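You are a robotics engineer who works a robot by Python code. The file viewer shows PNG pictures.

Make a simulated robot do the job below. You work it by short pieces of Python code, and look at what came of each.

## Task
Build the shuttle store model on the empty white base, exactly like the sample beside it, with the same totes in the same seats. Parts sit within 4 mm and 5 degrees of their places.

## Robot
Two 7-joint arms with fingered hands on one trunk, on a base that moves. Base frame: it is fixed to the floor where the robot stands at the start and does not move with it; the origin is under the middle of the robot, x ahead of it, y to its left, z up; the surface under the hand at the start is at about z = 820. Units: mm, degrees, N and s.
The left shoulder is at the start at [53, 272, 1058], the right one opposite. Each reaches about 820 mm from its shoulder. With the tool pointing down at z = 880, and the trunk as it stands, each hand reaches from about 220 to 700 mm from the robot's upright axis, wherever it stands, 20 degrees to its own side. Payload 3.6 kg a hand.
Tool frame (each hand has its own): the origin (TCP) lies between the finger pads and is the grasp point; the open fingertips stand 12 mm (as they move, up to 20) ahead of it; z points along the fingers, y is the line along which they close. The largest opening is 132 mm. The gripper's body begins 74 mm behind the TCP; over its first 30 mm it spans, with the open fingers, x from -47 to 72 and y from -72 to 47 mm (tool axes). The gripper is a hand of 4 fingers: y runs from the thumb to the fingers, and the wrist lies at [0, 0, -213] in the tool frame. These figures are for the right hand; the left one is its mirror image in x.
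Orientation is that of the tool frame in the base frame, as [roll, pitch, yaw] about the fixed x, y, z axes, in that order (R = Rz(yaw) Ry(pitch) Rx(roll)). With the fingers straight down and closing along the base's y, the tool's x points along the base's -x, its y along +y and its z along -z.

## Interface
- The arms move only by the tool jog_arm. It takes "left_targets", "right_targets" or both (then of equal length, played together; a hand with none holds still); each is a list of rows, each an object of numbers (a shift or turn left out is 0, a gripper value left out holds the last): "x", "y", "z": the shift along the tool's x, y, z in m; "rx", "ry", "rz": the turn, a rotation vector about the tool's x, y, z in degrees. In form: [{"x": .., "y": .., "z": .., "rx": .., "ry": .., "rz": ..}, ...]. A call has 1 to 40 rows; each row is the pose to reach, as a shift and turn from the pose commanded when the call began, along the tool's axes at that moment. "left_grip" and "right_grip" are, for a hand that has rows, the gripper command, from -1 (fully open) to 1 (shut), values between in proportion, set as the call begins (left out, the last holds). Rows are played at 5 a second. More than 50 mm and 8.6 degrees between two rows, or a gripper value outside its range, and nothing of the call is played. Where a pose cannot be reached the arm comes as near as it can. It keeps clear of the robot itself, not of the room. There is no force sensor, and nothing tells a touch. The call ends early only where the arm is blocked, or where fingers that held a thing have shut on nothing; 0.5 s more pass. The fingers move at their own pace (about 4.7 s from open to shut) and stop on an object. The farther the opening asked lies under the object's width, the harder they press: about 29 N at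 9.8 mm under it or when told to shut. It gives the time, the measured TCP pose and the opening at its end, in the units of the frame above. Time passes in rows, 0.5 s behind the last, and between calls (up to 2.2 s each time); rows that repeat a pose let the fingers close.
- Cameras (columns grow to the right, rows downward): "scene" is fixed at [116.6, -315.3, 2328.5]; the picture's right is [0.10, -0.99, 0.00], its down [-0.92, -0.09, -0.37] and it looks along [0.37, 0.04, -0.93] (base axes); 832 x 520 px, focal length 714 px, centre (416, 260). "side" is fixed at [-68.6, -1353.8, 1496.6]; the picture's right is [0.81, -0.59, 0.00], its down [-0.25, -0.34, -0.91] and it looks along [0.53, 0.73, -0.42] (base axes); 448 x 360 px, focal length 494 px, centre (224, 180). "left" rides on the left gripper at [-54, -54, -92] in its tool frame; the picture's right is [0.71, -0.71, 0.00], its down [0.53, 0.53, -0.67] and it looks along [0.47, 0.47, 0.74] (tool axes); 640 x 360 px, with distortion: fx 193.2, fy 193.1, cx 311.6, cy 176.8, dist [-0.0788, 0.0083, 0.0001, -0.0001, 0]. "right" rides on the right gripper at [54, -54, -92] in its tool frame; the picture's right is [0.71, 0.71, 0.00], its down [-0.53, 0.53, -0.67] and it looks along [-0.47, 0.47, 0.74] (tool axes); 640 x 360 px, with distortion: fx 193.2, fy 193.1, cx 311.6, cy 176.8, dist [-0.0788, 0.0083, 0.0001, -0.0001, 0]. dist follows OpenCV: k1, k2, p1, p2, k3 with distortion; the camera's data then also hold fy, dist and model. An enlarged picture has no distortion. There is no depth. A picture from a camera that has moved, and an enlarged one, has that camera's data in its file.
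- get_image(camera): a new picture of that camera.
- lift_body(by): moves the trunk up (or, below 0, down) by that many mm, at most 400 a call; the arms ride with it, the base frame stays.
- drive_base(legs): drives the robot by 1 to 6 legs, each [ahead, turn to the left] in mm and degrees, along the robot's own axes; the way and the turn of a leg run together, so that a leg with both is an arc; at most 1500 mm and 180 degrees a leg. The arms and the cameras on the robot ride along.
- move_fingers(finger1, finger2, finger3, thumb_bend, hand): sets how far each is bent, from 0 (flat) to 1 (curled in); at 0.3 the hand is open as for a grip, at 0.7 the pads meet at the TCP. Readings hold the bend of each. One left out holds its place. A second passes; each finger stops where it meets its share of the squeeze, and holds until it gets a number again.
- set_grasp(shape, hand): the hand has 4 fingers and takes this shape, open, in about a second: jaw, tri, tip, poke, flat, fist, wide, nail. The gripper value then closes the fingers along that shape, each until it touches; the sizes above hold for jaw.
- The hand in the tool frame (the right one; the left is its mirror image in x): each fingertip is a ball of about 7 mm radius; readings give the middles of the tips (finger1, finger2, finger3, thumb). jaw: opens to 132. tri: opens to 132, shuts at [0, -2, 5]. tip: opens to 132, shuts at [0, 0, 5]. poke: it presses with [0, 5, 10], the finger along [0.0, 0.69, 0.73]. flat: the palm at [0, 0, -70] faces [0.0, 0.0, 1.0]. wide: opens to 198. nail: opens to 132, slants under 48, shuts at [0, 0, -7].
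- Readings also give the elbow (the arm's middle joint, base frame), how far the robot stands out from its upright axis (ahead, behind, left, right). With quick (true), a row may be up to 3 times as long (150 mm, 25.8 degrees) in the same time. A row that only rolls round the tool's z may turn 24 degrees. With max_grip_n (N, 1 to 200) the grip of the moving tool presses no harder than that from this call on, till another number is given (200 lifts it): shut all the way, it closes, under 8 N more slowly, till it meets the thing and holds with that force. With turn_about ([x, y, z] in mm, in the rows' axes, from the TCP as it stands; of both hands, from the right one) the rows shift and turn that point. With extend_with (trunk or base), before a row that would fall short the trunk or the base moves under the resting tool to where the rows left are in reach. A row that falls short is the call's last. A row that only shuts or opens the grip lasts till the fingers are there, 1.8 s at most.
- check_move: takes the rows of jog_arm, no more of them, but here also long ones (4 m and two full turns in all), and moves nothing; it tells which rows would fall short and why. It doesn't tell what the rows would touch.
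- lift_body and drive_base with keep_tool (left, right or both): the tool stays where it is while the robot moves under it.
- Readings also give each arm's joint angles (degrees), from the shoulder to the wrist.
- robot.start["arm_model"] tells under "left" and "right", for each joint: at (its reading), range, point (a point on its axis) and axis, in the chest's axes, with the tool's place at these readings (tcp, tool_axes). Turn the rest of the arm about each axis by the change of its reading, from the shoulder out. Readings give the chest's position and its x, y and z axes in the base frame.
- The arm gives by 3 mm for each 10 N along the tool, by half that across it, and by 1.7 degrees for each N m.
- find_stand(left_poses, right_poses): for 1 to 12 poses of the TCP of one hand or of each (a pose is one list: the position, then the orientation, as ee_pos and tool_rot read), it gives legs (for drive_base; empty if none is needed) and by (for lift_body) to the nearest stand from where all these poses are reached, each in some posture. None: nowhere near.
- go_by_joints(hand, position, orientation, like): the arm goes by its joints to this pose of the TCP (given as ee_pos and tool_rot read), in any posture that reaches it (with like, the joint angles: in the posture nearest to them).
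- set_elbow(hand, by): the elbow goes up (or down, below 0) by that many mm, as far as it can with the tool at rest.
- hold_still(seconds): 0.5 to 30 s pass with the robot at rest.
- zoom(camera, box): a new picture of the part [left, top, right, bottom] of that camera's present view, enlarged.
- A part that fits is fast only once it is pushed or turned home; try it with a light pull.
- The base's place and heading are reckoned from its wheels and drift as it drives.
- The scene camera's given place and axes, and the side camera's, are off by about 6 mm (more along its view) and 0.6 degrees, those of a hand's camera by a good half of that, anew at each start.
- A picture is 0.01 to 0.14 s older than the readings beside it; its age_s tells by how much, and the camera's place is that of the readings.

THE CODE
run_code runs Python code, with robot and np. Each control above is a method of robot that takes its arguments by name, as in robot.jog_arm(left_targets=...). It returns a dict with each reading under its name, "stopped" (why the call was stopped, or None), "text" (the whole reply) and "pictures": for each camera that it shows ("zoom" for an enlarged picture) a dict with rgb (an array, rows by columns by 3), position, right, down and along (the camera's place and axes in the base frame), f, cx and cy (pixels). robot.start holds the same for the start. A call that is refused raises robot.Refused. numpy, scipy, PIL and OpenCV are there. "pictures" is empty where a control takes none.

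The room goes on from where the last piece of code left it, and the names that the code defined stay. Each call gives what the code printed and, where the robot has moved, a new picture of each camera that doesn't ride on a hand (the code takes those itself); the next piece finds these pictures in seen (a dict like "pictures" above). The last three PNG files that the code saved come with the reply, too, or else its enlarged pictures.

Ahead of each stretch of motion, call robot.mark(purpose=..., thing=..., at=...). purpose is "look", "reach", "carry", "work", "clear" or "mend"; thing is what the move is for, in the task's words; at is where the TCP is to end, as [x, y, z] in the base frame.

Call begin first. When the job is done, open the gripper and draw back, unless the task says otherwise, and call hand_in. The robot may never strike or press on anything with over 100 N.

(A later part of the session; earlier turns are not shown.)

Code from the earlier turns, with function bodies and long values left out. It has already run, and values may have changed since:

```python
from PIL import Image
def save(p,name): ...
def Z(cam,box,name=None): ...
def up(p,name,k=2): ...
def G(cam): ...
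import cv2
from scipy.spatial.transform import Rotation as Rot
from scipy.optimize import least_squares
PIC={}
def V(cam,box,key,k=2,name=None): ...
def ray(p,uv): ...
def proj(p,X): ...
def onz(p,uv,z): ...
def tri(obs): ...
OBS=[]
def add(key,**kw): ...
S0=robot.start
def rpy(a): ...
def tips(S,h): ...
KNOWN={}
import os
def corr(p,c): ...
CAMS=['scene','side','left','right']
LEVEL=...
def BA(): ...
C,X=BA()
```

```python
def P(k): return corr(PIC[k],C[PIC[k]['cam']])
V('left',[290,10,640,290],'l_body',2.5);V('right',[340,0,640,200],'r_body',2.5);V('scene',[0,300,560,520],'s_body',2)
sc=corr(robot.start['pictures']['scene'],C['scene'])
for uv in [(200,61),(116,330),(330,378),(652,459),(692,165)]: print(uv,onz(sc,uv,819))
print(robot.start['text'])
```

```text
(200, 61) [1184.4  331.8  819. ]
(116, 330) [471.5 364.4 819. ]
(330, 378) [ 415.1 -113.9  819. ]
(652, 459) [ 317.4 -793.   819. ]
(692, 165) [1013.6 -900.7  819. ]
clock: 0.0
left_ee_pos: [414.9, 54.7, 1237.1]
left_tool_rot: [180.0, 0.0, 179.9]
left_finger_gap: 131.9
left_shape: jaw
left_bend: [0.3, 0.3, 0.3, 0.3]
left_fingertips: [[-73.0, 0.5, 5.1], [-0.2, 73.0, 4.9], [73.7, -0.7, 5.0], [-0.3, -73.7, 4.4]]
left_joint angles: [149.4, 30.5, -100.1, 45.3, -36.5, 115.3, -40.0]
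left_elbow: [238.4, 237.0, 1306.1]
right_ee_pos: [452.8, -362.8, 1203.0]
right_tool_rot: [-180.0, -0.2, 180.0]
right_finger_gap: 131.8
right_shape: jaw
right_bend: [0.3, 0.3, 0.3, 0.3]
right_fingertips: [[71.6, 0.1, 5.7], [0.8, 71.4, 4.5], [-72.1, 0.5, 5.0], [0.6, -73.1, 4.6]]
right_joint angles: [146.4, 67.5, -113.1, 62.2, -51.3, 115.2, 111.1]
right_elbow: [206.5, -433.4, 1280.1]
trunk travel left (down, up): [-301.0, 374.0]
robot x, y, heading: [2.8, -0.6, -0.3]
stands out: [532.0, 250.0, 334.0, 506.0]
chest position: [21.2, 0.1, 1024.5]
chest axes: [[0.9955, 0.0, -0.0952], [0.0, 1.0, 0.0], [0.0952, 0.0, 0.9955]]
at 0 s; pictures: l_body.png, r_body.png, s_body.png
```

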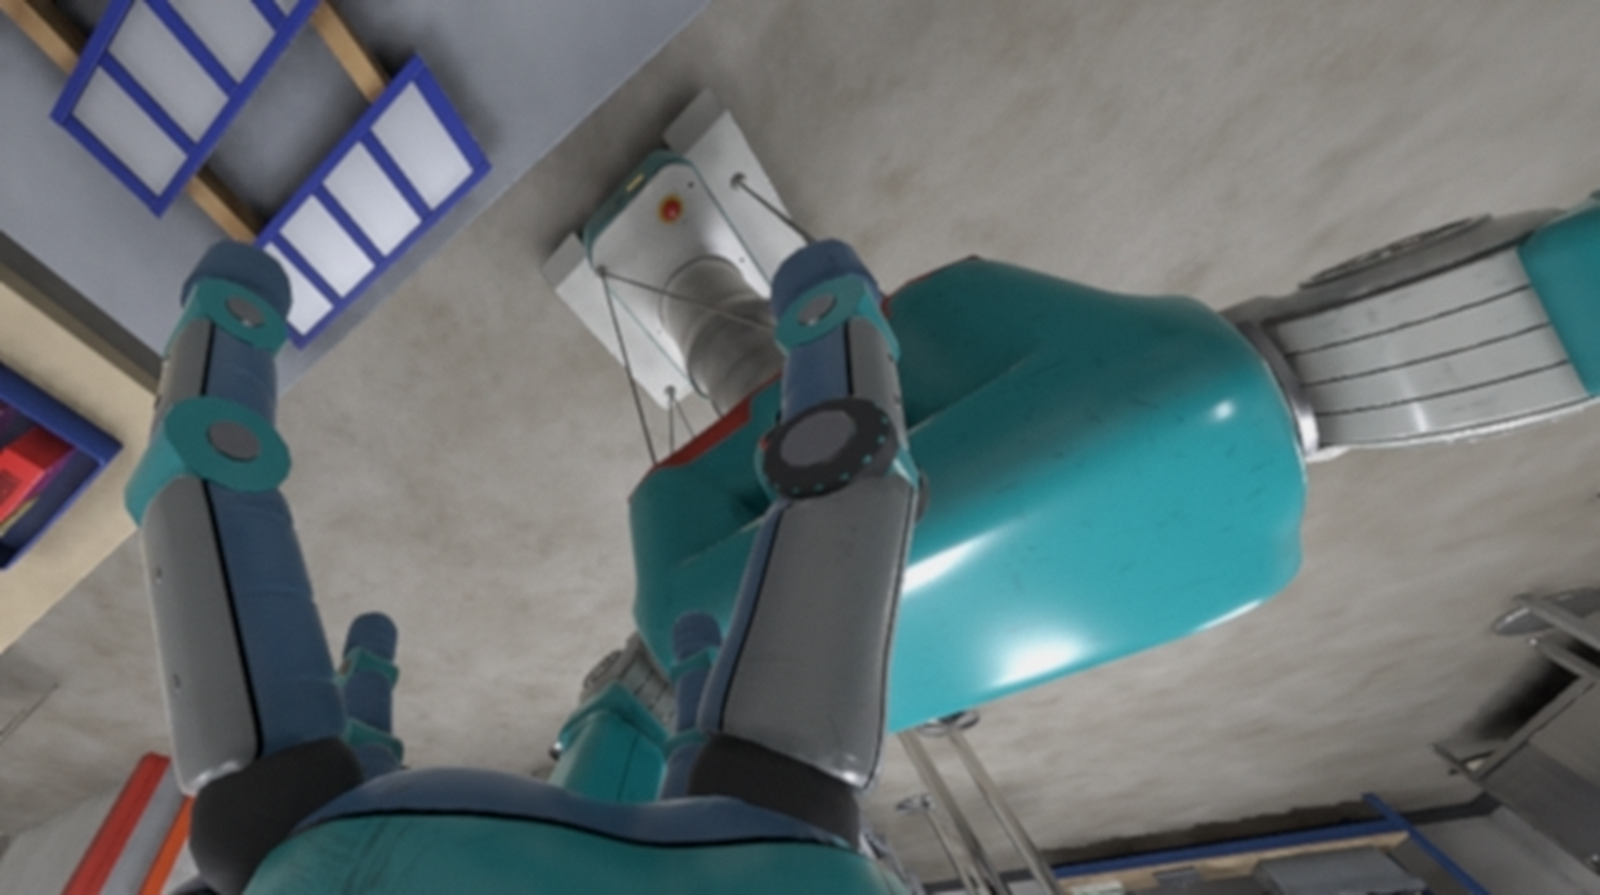

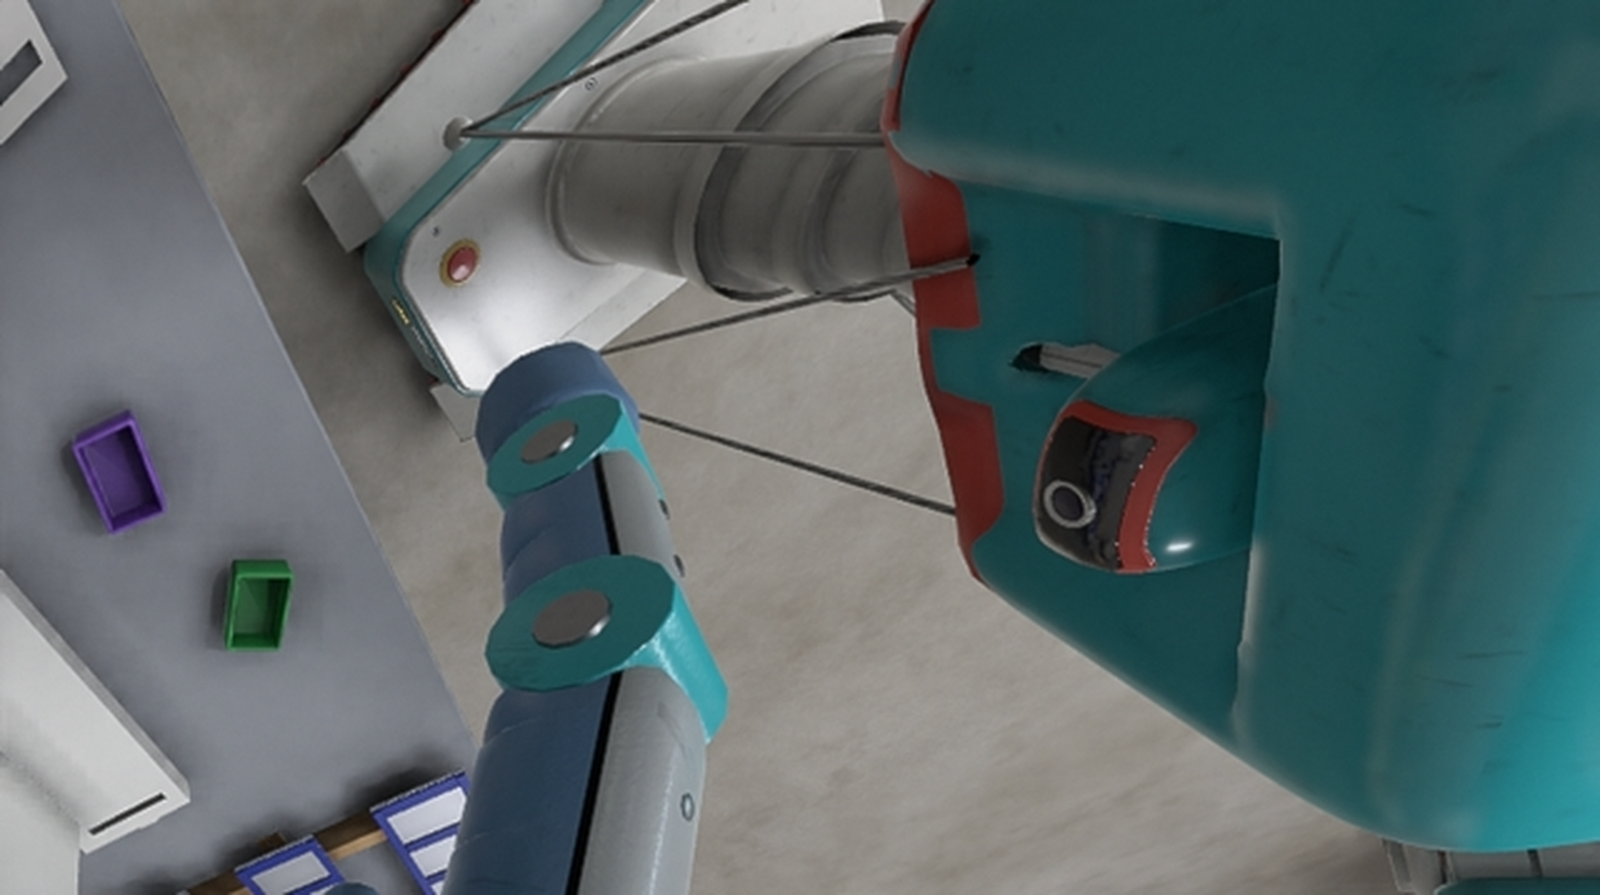

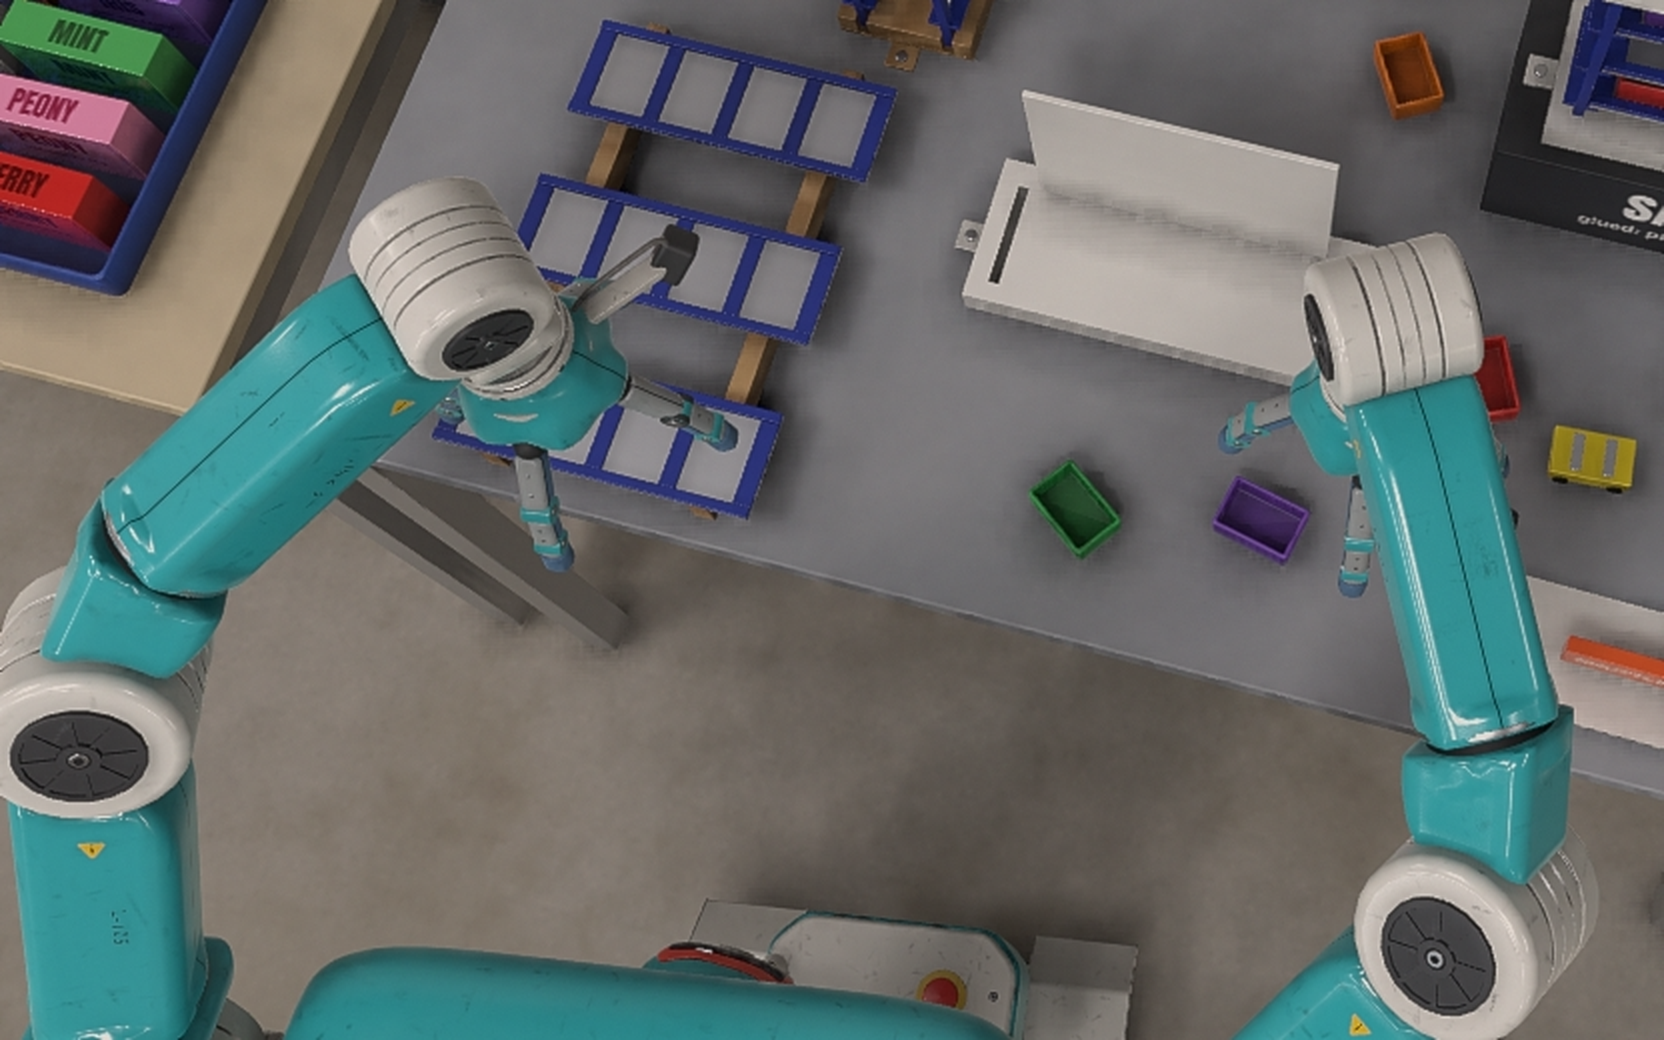

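```python
L,R_,Sb=P('l_body'),P('r_body'),P('s_body')
print('chest low R',tri([(L,(975,256)),(R_,(885,130))]))
print('chest low L',tri([(L,(630,497)),(R_,(975,578))]))
print('anchor R',tri([(L,(738,180)),(R_,(458,133))]))
print('estop',tri([(L,(672,210)),(R_,(461,262)),(Sb,(940,990))]))
print('base R front',tri([(L,(707,88)),(R_,(303,183)),(Sb,(1138,946))]))
print('base L front',tri([(L,(541,270)),(R_,(461,442)),(Sb,(708,900))]))
print('head',onz(Sb,(720,945),950),onz(Sb,(720,945),900))
print('legs',onz(Sb,(617,648),0),onz(Sb,(523,625),0),onz(sc,(565,480),0))
AM=robot.start['arm_model']
def fk(h,q,full=False):
    m=AM[h]; Rr=np.eye(3); t=np.zeros(3); pts=[];axs=[]
    for i in range(7):
        p=np.array(m['point'][i]);a=np.array(m['axis'][i]);a=a/np.linalg.norm(a)
        pts.append(Rr@p+t);axs.append(Rr@a)
        Ri=cv2.Rodrigues(a*np.radians(q[i]-m['at'][i]))[0]
        t=t+Rr@(p-Ri@p); Rr=Rr@Ri
    pos=Rr@np.array(m['tcp'])+t; Rt=Rr@np.array(m['tool_axes']).T
    return (pos,Rt,np.array(pts),np.array(axs)) if full else (pos,Rt)
for h in('left','right'):
    p,Rt,pts,axs=fk(h,[0,0,0,2,0,0,0],True); print(h,p,'\n',pts,'\n',np.round(axs,2).tolist(),np.round(Rt,2).tolist())
for poses in ([[912,44,1030,180,0,180]],[[912,44,1080,180,0,171],[664,-343,1040,180,0,171],[901,-25,1080,180,0,171]],[[645,-633,835,180,0,180],[797,211,880,180,0,180]],[[890,-385,835,180,0,180],[645,-633,835,180,0,180],[650,230,880,180,0,180]],[[1050,-200,835,180,0,180]],[[1000,-200,835,180,0,180]],[[950,-200,835,180,0,180]]):
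    for h in('left','right'):
        r=robot.find_stand(**{h+'_poses':poses}); print(h,poses,r if r is None else r.get('text'))
```

```text
chest low R (array([ 148.9, -181. ,  871. ]), [4.9, 4.9])
chest low L (array([109.7, 195.1, 811.2]), [5.1, 5.1])
anchor R (array([ 128.4, -161.9,  250.1]), [3.3, 3.3])
estop (array([178.4, -52.6, 256.9]), [0.4, 3.0, 3.2])
base R front (array([ 247.4, -218.6,   89.6]), [0.4, 0.6, 0.8])
base L front (array([247.9, 214.7, 101.8]), [1.7, 1.6, 1.9])
head [170.7  -1.4 950. ] [172.7  10.2 900. ]
legs [504.2 390.4   0. ] [518.6 498.6   0. ] [ 335.4 -777.9    0. ]
left [  37.1  282.6 -812.2] 
 [[  19.   214.6    1.4]
 [  19.   282.7    1.4]
 [  19.1  282.7  -92.2]
 [  48.5  282.7 -310.5]
 [  22.6  282.7 -403.7]
 [  29.6  282.6 -599.4]
 [  31.6  282.6 -654.4]] 
 [[0.0, -0.96, -0.3], [1.0, 0.0, 0.0], [-0.0, 0.0, 1.0], [0.0, -1.0, 0.0], [-0.04, 0.0, 1.0], [0.0, -1.0, 0.0], [-0.04, 0.0, 1.0]] [[-0.0, 1.0, 0.04], [1.0, 0.0, -0.0], [-0.0, 0.04, -1.0]]
right [  37.1 -282.8 -812.1] 
 [[  19.  -214.5    1.4]
 [  19.  -282.6    1.4]
 [  19.1 -282.7  -92.2]
 [  48.5 -282.7 -310.5]
 [  22.6 -282.7 -403.6]
 [  29.6 -282.8 -599.4]
 [  31.5 -282.8 -654.4]] 
 [[-0.0, -0.96, 0.3], [-1.0, 0.0, -0.0], [0.0, -0.0, -1.0], [-0.0, -1.0, 0.0], [0.04, -0.0, -1.0], [-0.0, -1.0, 0.0], [0.04, -0.0, -1.0]] [[0.0, 1.0, 0.04], [1.0, -0.0, -0.0], [-0.0, 0.04, -1.0]]
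left [[912, 44, 1030, 180, 0, 180]] legs: [[0.0, -26.6], [335.4, 0.0], [0.0, -3.4]]
by: 0.0
right [[912, 44, 1030, 180, 0, 180]] legs: [[0.0, 26.6], [335.4, 0.0], [0.0, 3.4]]
by: 100.0
left [[912, 44, 1080, 180, 0, 171], [664, -343, 1040, 180, 0, 171], [901, -25, 1080, 180, 0, 171]] legs: [[0.0, -26.6], [335.4, 0.0], [0.0, -3.4]]
by: 100.0
right [[912, 44, 1080, 180, 0, 171], [664, -343, 1040, 180, 0, 171], [901, -25, 1080, 180, 0, 171]] legs: [[0.0, 26.6], [335.4, 0.0], [0.0, 3.4]]
by: 100.0
left [[645, -633, 835, 180, 0, 180], [797, 211, 880, 180, 0, 180]] legs: [[0.0, -45.0], [424.3, 0.0], [0.0, -15.0]]
by: 100.0
right [[645, -633, 835, 180, 0, 180], [797, 211, 880, 180, 0, 180]] legs: [[0.0, -14.0], [309.2, 0.0], [0.0, 74.0]]
by: 100.0
left [[890, -385, 835, 180, 0, 180], [645, -633, 835, 180, 0, 180], [650, 230, 880, 180, 0, 180]] legs: [[0.0, -53.1], [375.0, 0.0], [0.0, -6.9]]
by: 0.0
right [[890, -385, 835, 180, 0, 180], [645, -633, 835, 180, 0, 180], [650, 230, 880, 180, 0, 180]] legs: [[300.0, 0.0], [0.0, 30.0]]
by: 0.0
left [[1050, -200, 835, 180, 0, 180]] legs: [[0.0, -26.6], [335.4, 0.0], [0.0, -63.4]]
by: 100.0
right [[1050, -200, 835, 180, 0, 180]] legs: [[0.0, -14.0], [309.2, 0.0], [0.0, 74.0]]
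by: 100.0
left [[1000, -200, 835, 180, 0, 180]] legs: [[0.0, -26.6], [335.4, 0.0], [0.0, -33.4]]
by: 100.0
right [[1000, -200, 835, 180, 0, 180]] legs: [[300.0, 0.0], [0.0, 60.0]]
by: 100.0
left [[950, -200, 835, 180, 0, 180]] legs: [[0.0, -33.7], [270.4, 0.0], [0.0, -26.3]]
by: 0.0
right [[950, -200, 835, 180, 0, 180]] legs: [[300.0, 0.0], [0.0, 30.0]]
by: 0.0
at 0 s; pictures: scene, side
```

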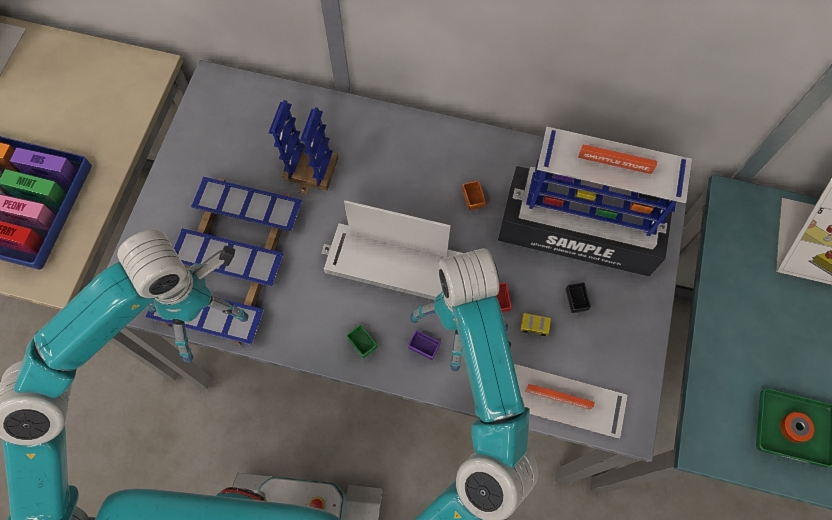

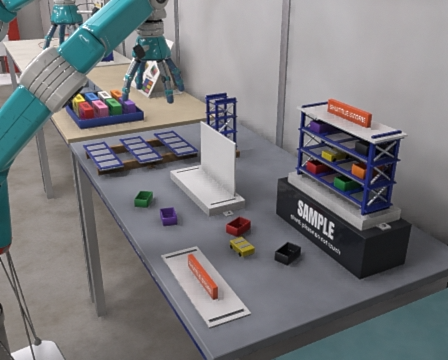

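```python
def crop(p,box,k,key,name=None,gamma=1.0):
    q=dict(p); x0,y0,x1,y1=box
    a=p['rgb'][y0:y1,x0:x1].astype(float)/255
    a=(255*a**gamma).astype(np.uint8)
    q['rgb']=cv2.resize(a,None,fx=k,fy=k,interpolation=cv2.INTER_CUBIC)
    q['f']=p['f']*k;q['cx']=(p['cx']-x0)*k;q['cy']=(p['cy']-y0)*k
    PIC[key]=q; Image.fromarray(q['rgb']).save(name or key+'.png'); return q
def ZZ(cam,Xw,n=3,zf=6):
    base=corr(G(cam),C[cam]); H,W=base['rgb'].shape[:2]
    if 'dist' in base:
        Xc=np.array(Xw,float)-base['position']; Xc=np.array([Xc@base['right'],Xc@base['down'],Xc@base['along']])
        uv=cv2.projectPoints(Xc[None],np.zeros(3),np.zeros(3),np.array([[base['f'],0,base['cx']],[0,base['fy'],base['cy']],[0,0,1]]),np.array(base['dist'],float))[0].ravel()
    else: uv=proj(base,Xw)
    w,h=W/zf/2,H/zf/2
    u=min(max(uv[0],w),W-w);v=min(max(uv[1],h),H-h)
    box=[float(u-w),float(v-h),float(u+w),float(v+h)]
    ps=[robot.zoom(camera=cam,box=box)['pictures']['zoom'] for i in range(n)]
    p=dict(ps[0]); p['rgb']=np.mean([q['rgb'] for q in ps],0).round().astype(np.uint8); p['cam']=cam
    return p
def look(cam,Xw,half,key,size=1200,gamma=0.7,zf=6,n=3):
    p=ZZ(cam,Xw,n,zf); pc=corr(p,C[cam]); uv=proj(pc,Xw); s=p['f']/((np.array(Xw)-pc['position'])@pc['along'])
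    hx,hy=(half,half) if np.isscalar(half) else half
    H,W=p['rgb'].shape[:2]
    box=[int(max(0,uv[0]-hx*s)),int(max(0,uv[1]-hy*s)),int(min(W,uv[0]+hx*s)),int(min(H,uv[1]+hy*s))]
    k=max(1,int(size/max(box[2]-box[0],box[3]-box[1])))
    return crop(p,box,k,key,gamma=gamma)
look('scene',[868,5,840],(65,40),'s_foot',gamma=0.55)
V('side',[335,105,415,235],'d_samp',3)
V('scene',[520,120,700,260],'s_samp',2)
```

```text
at 0 s; pictures: s_foot.png, d_samp.png, s_samp.png
```

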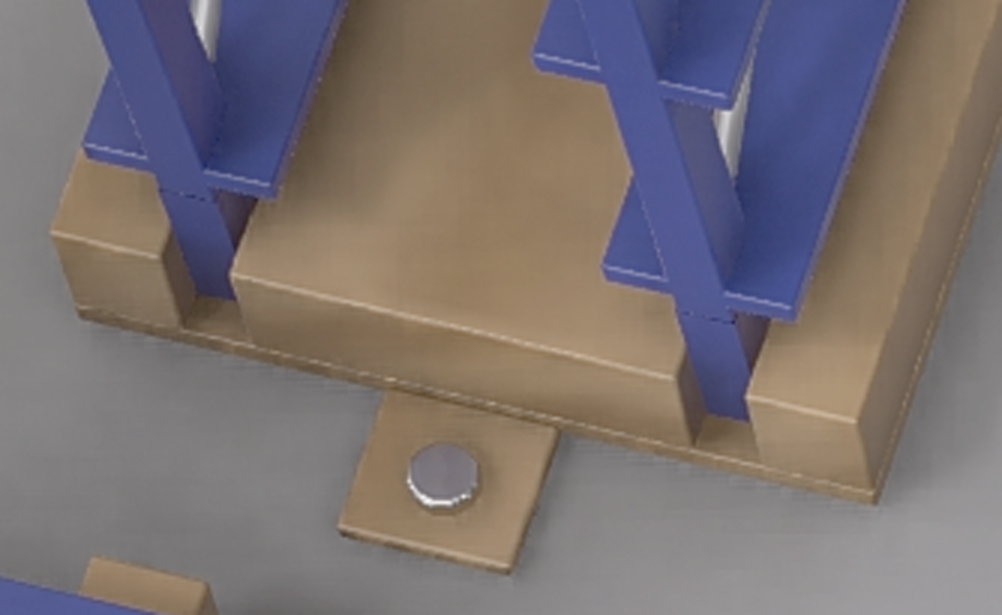

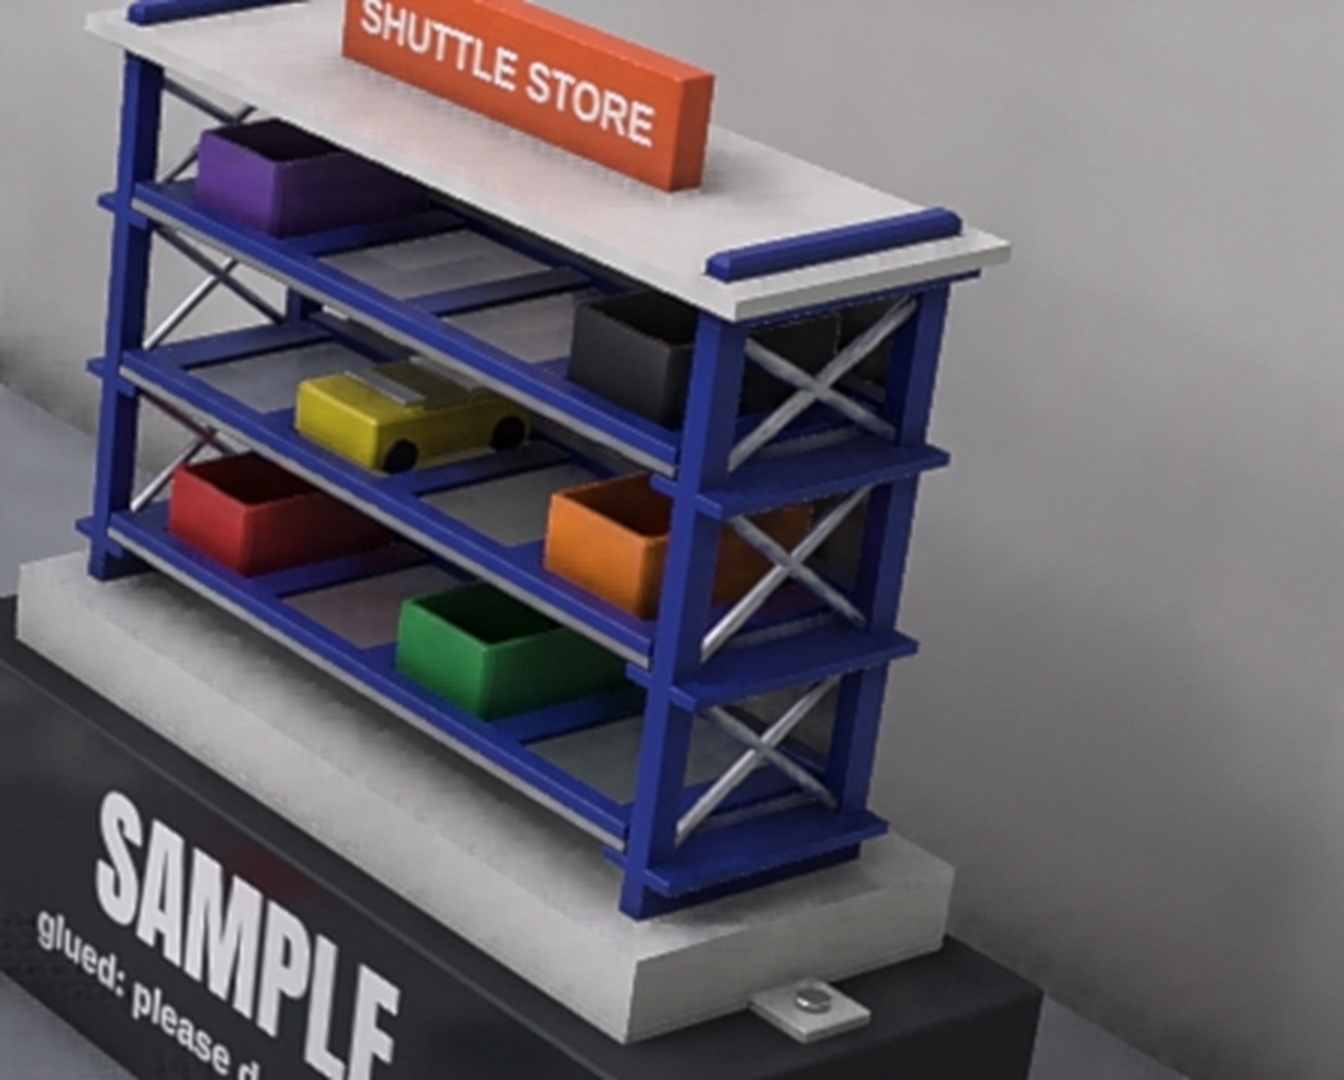

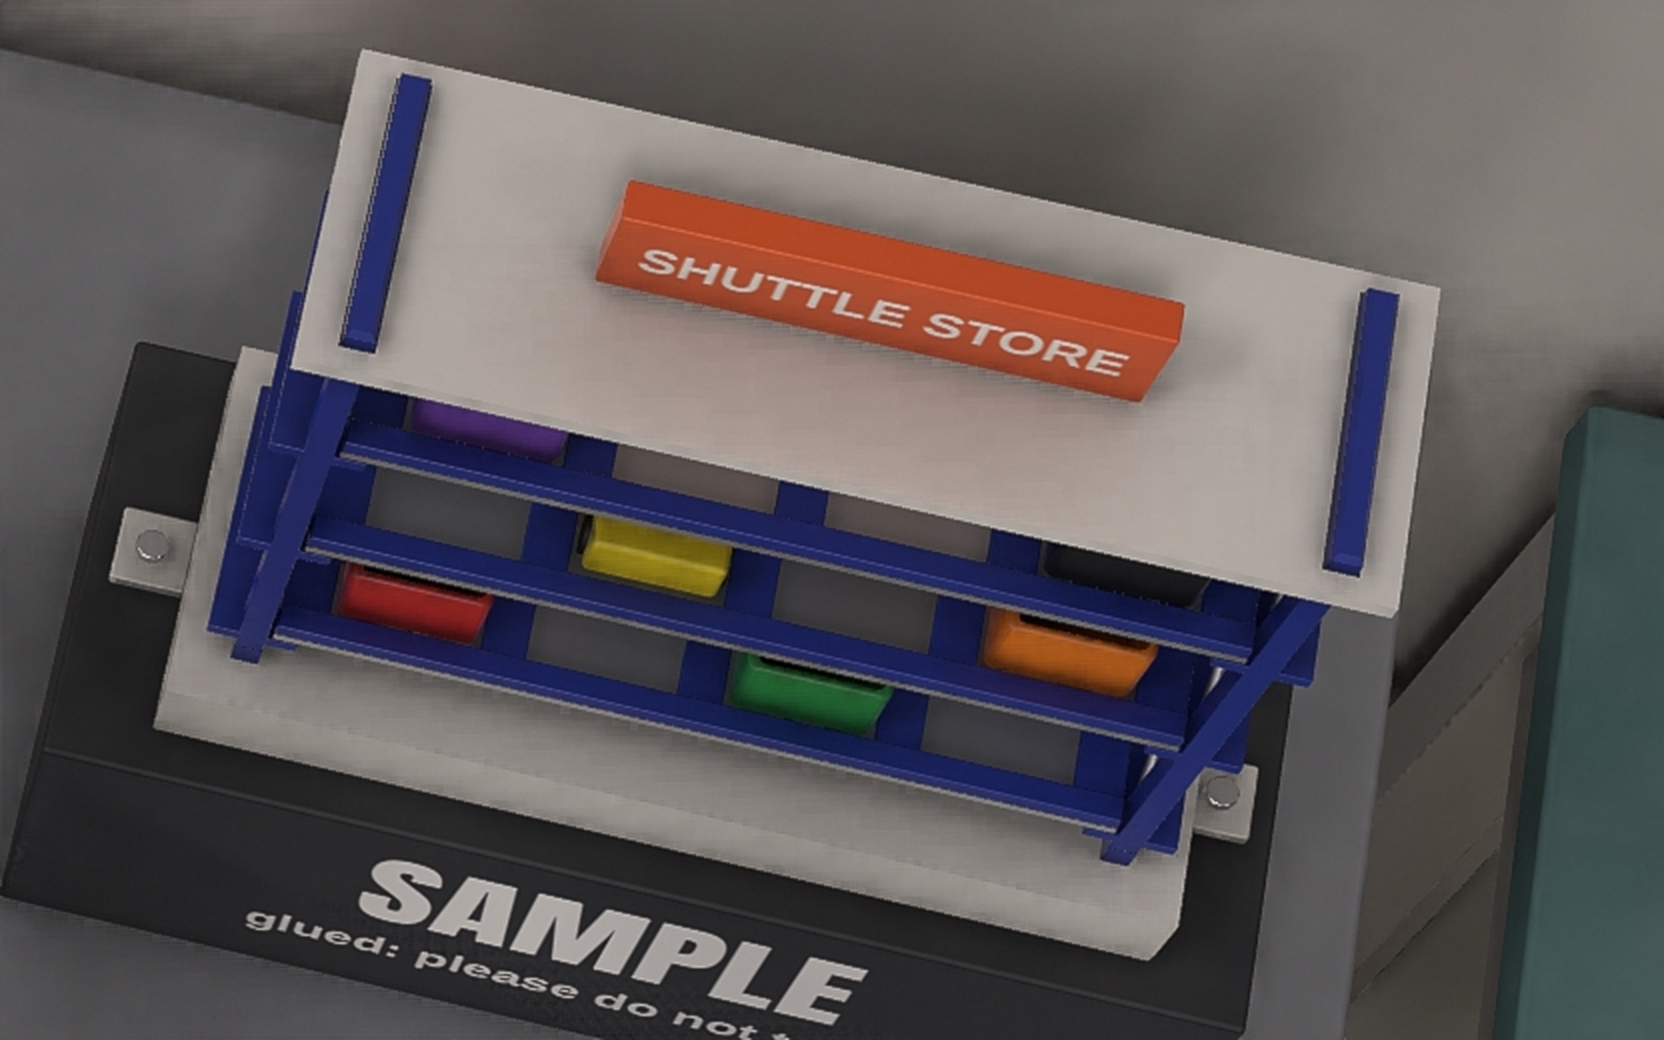

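```python
OBS[:]=[o for o in OBS if o[:2]!=('r_base','D3BR')]
add('s_samp',XBR=(1441,288),XFR=(1399,610),XFL=(292,362),XBL=(362,49),YFLb=(153,726),YFRb=(1151,960),YFR=(1178,925),YBL=(243,346),E1FR=(1177,850),E2FR=(1244,767),E3FR=(1311,682),H1FL=(208,627),H2FL=(239,537),H3FL=(271,443))
add('d_samp',XFL=(86,20),XFR=(737,304),XBR=(1011,243),YFR=(636,962),YFRb=(626,1043),YBR=(953,868),YFL=(20,565),YFLb=(17,638),E1FR=(665,884),E1BR=(888,822),E2FR=(693,700),E2BR=(919,642),E3FR=(723,509),E3BR=(950,453),H1FL=(77,521),H2FL=(87,362),H3FL=(98,197))
LEVEL+= [['XFL','XFR','XBR','XBL'],['YFR','YBR','YFL','YBL'],['YFLb','YFRb'],['E1FR','E1BR','H1FL'],['E2FR','E2BR','H2FL'],['E3FR','E3BR','H3FL']]
C,X=BA()
for c in C: print(c,np.round(C[c],2).tolist())
sl=np.mean([X[n] for n in('SLfo','SLfi','SLbo','SLbi')],0);sr=np.mean([X[n] for n in('SRfo','SRfi','SRbo','SRbi')],0)
O=(sl+sr)/2;O[2]=0; d=sl-sr; YAW=np.degrees(np.arctan2(-d[0],d[1])); print(O,YAW)
for a,b in(('BFL','BFR'),('BBL','BBR'),('WL','WR'),('XFL','XFR'),('D1FL','D1FR'),('D2BL','D2BR'),('D3BL','D3BR')):
    d=X[a]-X[b];print(a,b,np.degrees(np.arctan2(-d[0],d[1])).round(2),np.linalg.norm(d).round(1))
def Rz(a): return Rot.from_euler('z',a,degrees=True).as_matrix()
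YAW=-8.63
def M(p): return (np.array(p,float)-O)@Rz(YAW)
def Wd(m): return np.array(m,float)@Rz(YAW).T+O
for n in X:
    if n[0] in 'XYEHSWBDFRG': print(n,M(X[n]),end=' | ')
print()
def onu(p,uv,u):
    o,d=ray(p,uv); o=M(o); d=d@Rz(YAW); return o+d*(u-o[0])/d[0]
def onv(p,uv,v):
    o,d=ray(p,uv); o=M(o); d=d@Rz(YAW); return o+d*(v-o[1])/d[1]
uf=M(X['F2L3FL'])[0]
for uv in [(603,266),(797,308),(679,311),(735,321),(707,411),(747,420)]: print(uv,onu(P('s_foot'),uv,uf))
V('scene',[335,312,455,372],'s_gp');V('scene',[420,165,530,225],'s_or');V('side',[125,180,260,260],'d_tot',3)
```

```text
rms 0.2599613957827659 [(('r_base', 'D3FR'), array([-0.4,  1.3]))]
scene [7.56, 2.77, 2.34, -0.33, 0.13, -0.16]
side [-1.52, 2.79, -4.6, 0.09, 0.06, -0.02]
left [1.18, -1.19, -3.61, 0.13, 0.09, -0.02]
right [-5.75, 3.57, -0.22, -0.53, 0.29, -0.13]
[ 682.2 -218.7    0. ] -8.613443219157325
BFL BFR -8.59 289.5
BBL BBR -8.75 289.5
WL WR -8.79 223.2
XFL XFR -8.49 279.5
D1FL D1FR -8.53 238.5
D2BL D2BR -8.69 239.5
D3BL D3BR -8.57 238.2
BBL [ 60.  144.6 844.9] | BBR [  59.4 -144.9  844.9] | BBRb [  60.3 -143.5  819.3] | BFL [-54.9 144.6 844.8] | BFLb [-55.2 144.5 819.2] | BFR [ -54.7 -144.9  844.9] | BFRb [ -54.5 -144.1  819.3] | D1BL [-180.3  479.9  857.9] | D1BR [-180.1  239.8  857.9] | D1FL [-259.4  478.   857.9] | D1FR [-258.9  239.5  857.9] | D2BL [-45.5 478.5 857.9] | D2BR [-45.7 239.  857.9] | D2FL [-124.8  477.5  857.9] | D2FR [-124.4  238.9  857.8] | D3BL [ 88.6 478.3 857.9] | D3BR [ 88.8 240.1 857.9] | D3FL [ 10.  477.9 857.8] | D3FR [  9.7 238.9 857.8] | E1BR [ 228.8 -527.   969.8] | E1FR [ 149.5 -526.7  969.8] | E2BR [ 229.  -527.4 1024.7] | E2FR [ 150.1 -527.1 1024.7] | E3BR [ 230.4 -526.2 1079. ] | E3FR [ 150.2 -527.2 1079. ] | F1L3BR [228.6 280.3 971.6] | F1L3FL [150.3 306.3 969.1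] | F1L3FR [150.4 281.4 970.1] | F1L4BR [ 229.   282.1 1023.6] | F1L4FL [ 150.3  307.9 1022. ] | F1L4FR [ 149.9  282.5 1023.5] | F2L1BR [229.1 207.9 860.5] | F2L2BR [228.9 209.3 915.7] | F2L3BR [228.8 210.5 970.9] | F2L3FL [150.  236.3 969.4] | F2L3FR [150.  210.6 970.8] | F2L4BR [ 229.2  212.1 1023.6] | F2L4FL [ 150.1  237.4 1022.5] | F2L4FR [ 150.1  212.4 1023.5] | GBL [-194.9 -343.1  855.4] | GBR [-197.7 -482.   855.4] | GFL [-205.3 -342.5  855.4] | GFR [-208.3 -481.6  855.4] | H1FL [ 149.7 -252.4  969.7] | H2FL [ 150.  -252.5 1024.6] | H3FL [ 150.2 -252.5 1079. ] | RBL [-151.8 -273.2  823.7] | RBR [-157.9 -552.9  823.8] | RFL [-245.8 -271.5  823.8] | RFR [-251.6 -551.3  823.7] | RSLbi [-158.1 -293.   823.8] | RSLbo [-158.4 -283.6  823.7] | RSLfi [-239.5 -291.1  823.8] | RSLfo [-239.5 -282.2  823.7] | RSRbi [-163.8 -533.1  823.8] | RSRbo [-163.7 -542.3  823.8] | RSRfi [-245.1 -531.9  823.7] | RSRfo [-244.9 -540.9  823.8] | SLbi [ 40.2 121.  844.9] | SLbo [ 40.2 128.7 844.9] | SLfi [-40.3 120.6 844.9] | SLfo [-40.3 128.6 844.9] | SRbi [  40.1 -121.   844.8] | SRbo [  40.2 -128.6  844.9] | SRfi [ -40.1 -121.   844.8] | SRfo [ -40.  -128.3  844.8] | WL [  41.4  110.7 1008.5] | WR [  40.7 -112.6 1008.5] | XBL [ 236.9 -250.4 1137.1] | XBR [ 236.6 -529.5 1137.2] | XFL [ 142.2 -250.6 1137. ] | XFR [ 142.9 -530.  1137.1] | YBL [ 249.5 -245.   953.7] | YBR [ 249.2 -534.   953.7] | YFL [ 135.2 -243.9  953.7] | YFLb [ 135.1 -245.   928.5] | YFR [ 135.1 -534.2  953.7] | YFRb [ 135.  -534.5  928.6] | 
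(603, 266) [150.  233.3 859.6]
(797, 308) [150.  207.2 860.6]
(679, 311) [150.  224.2 851.7]
(735, 321) [150.  216.5 852.6]
(707, 411) [150.  224.  823.9]
(747, 420) [150.  218.5 824. ]
at 0 s; pictures: s_gp.png, s_or.png, d_tot.png
```

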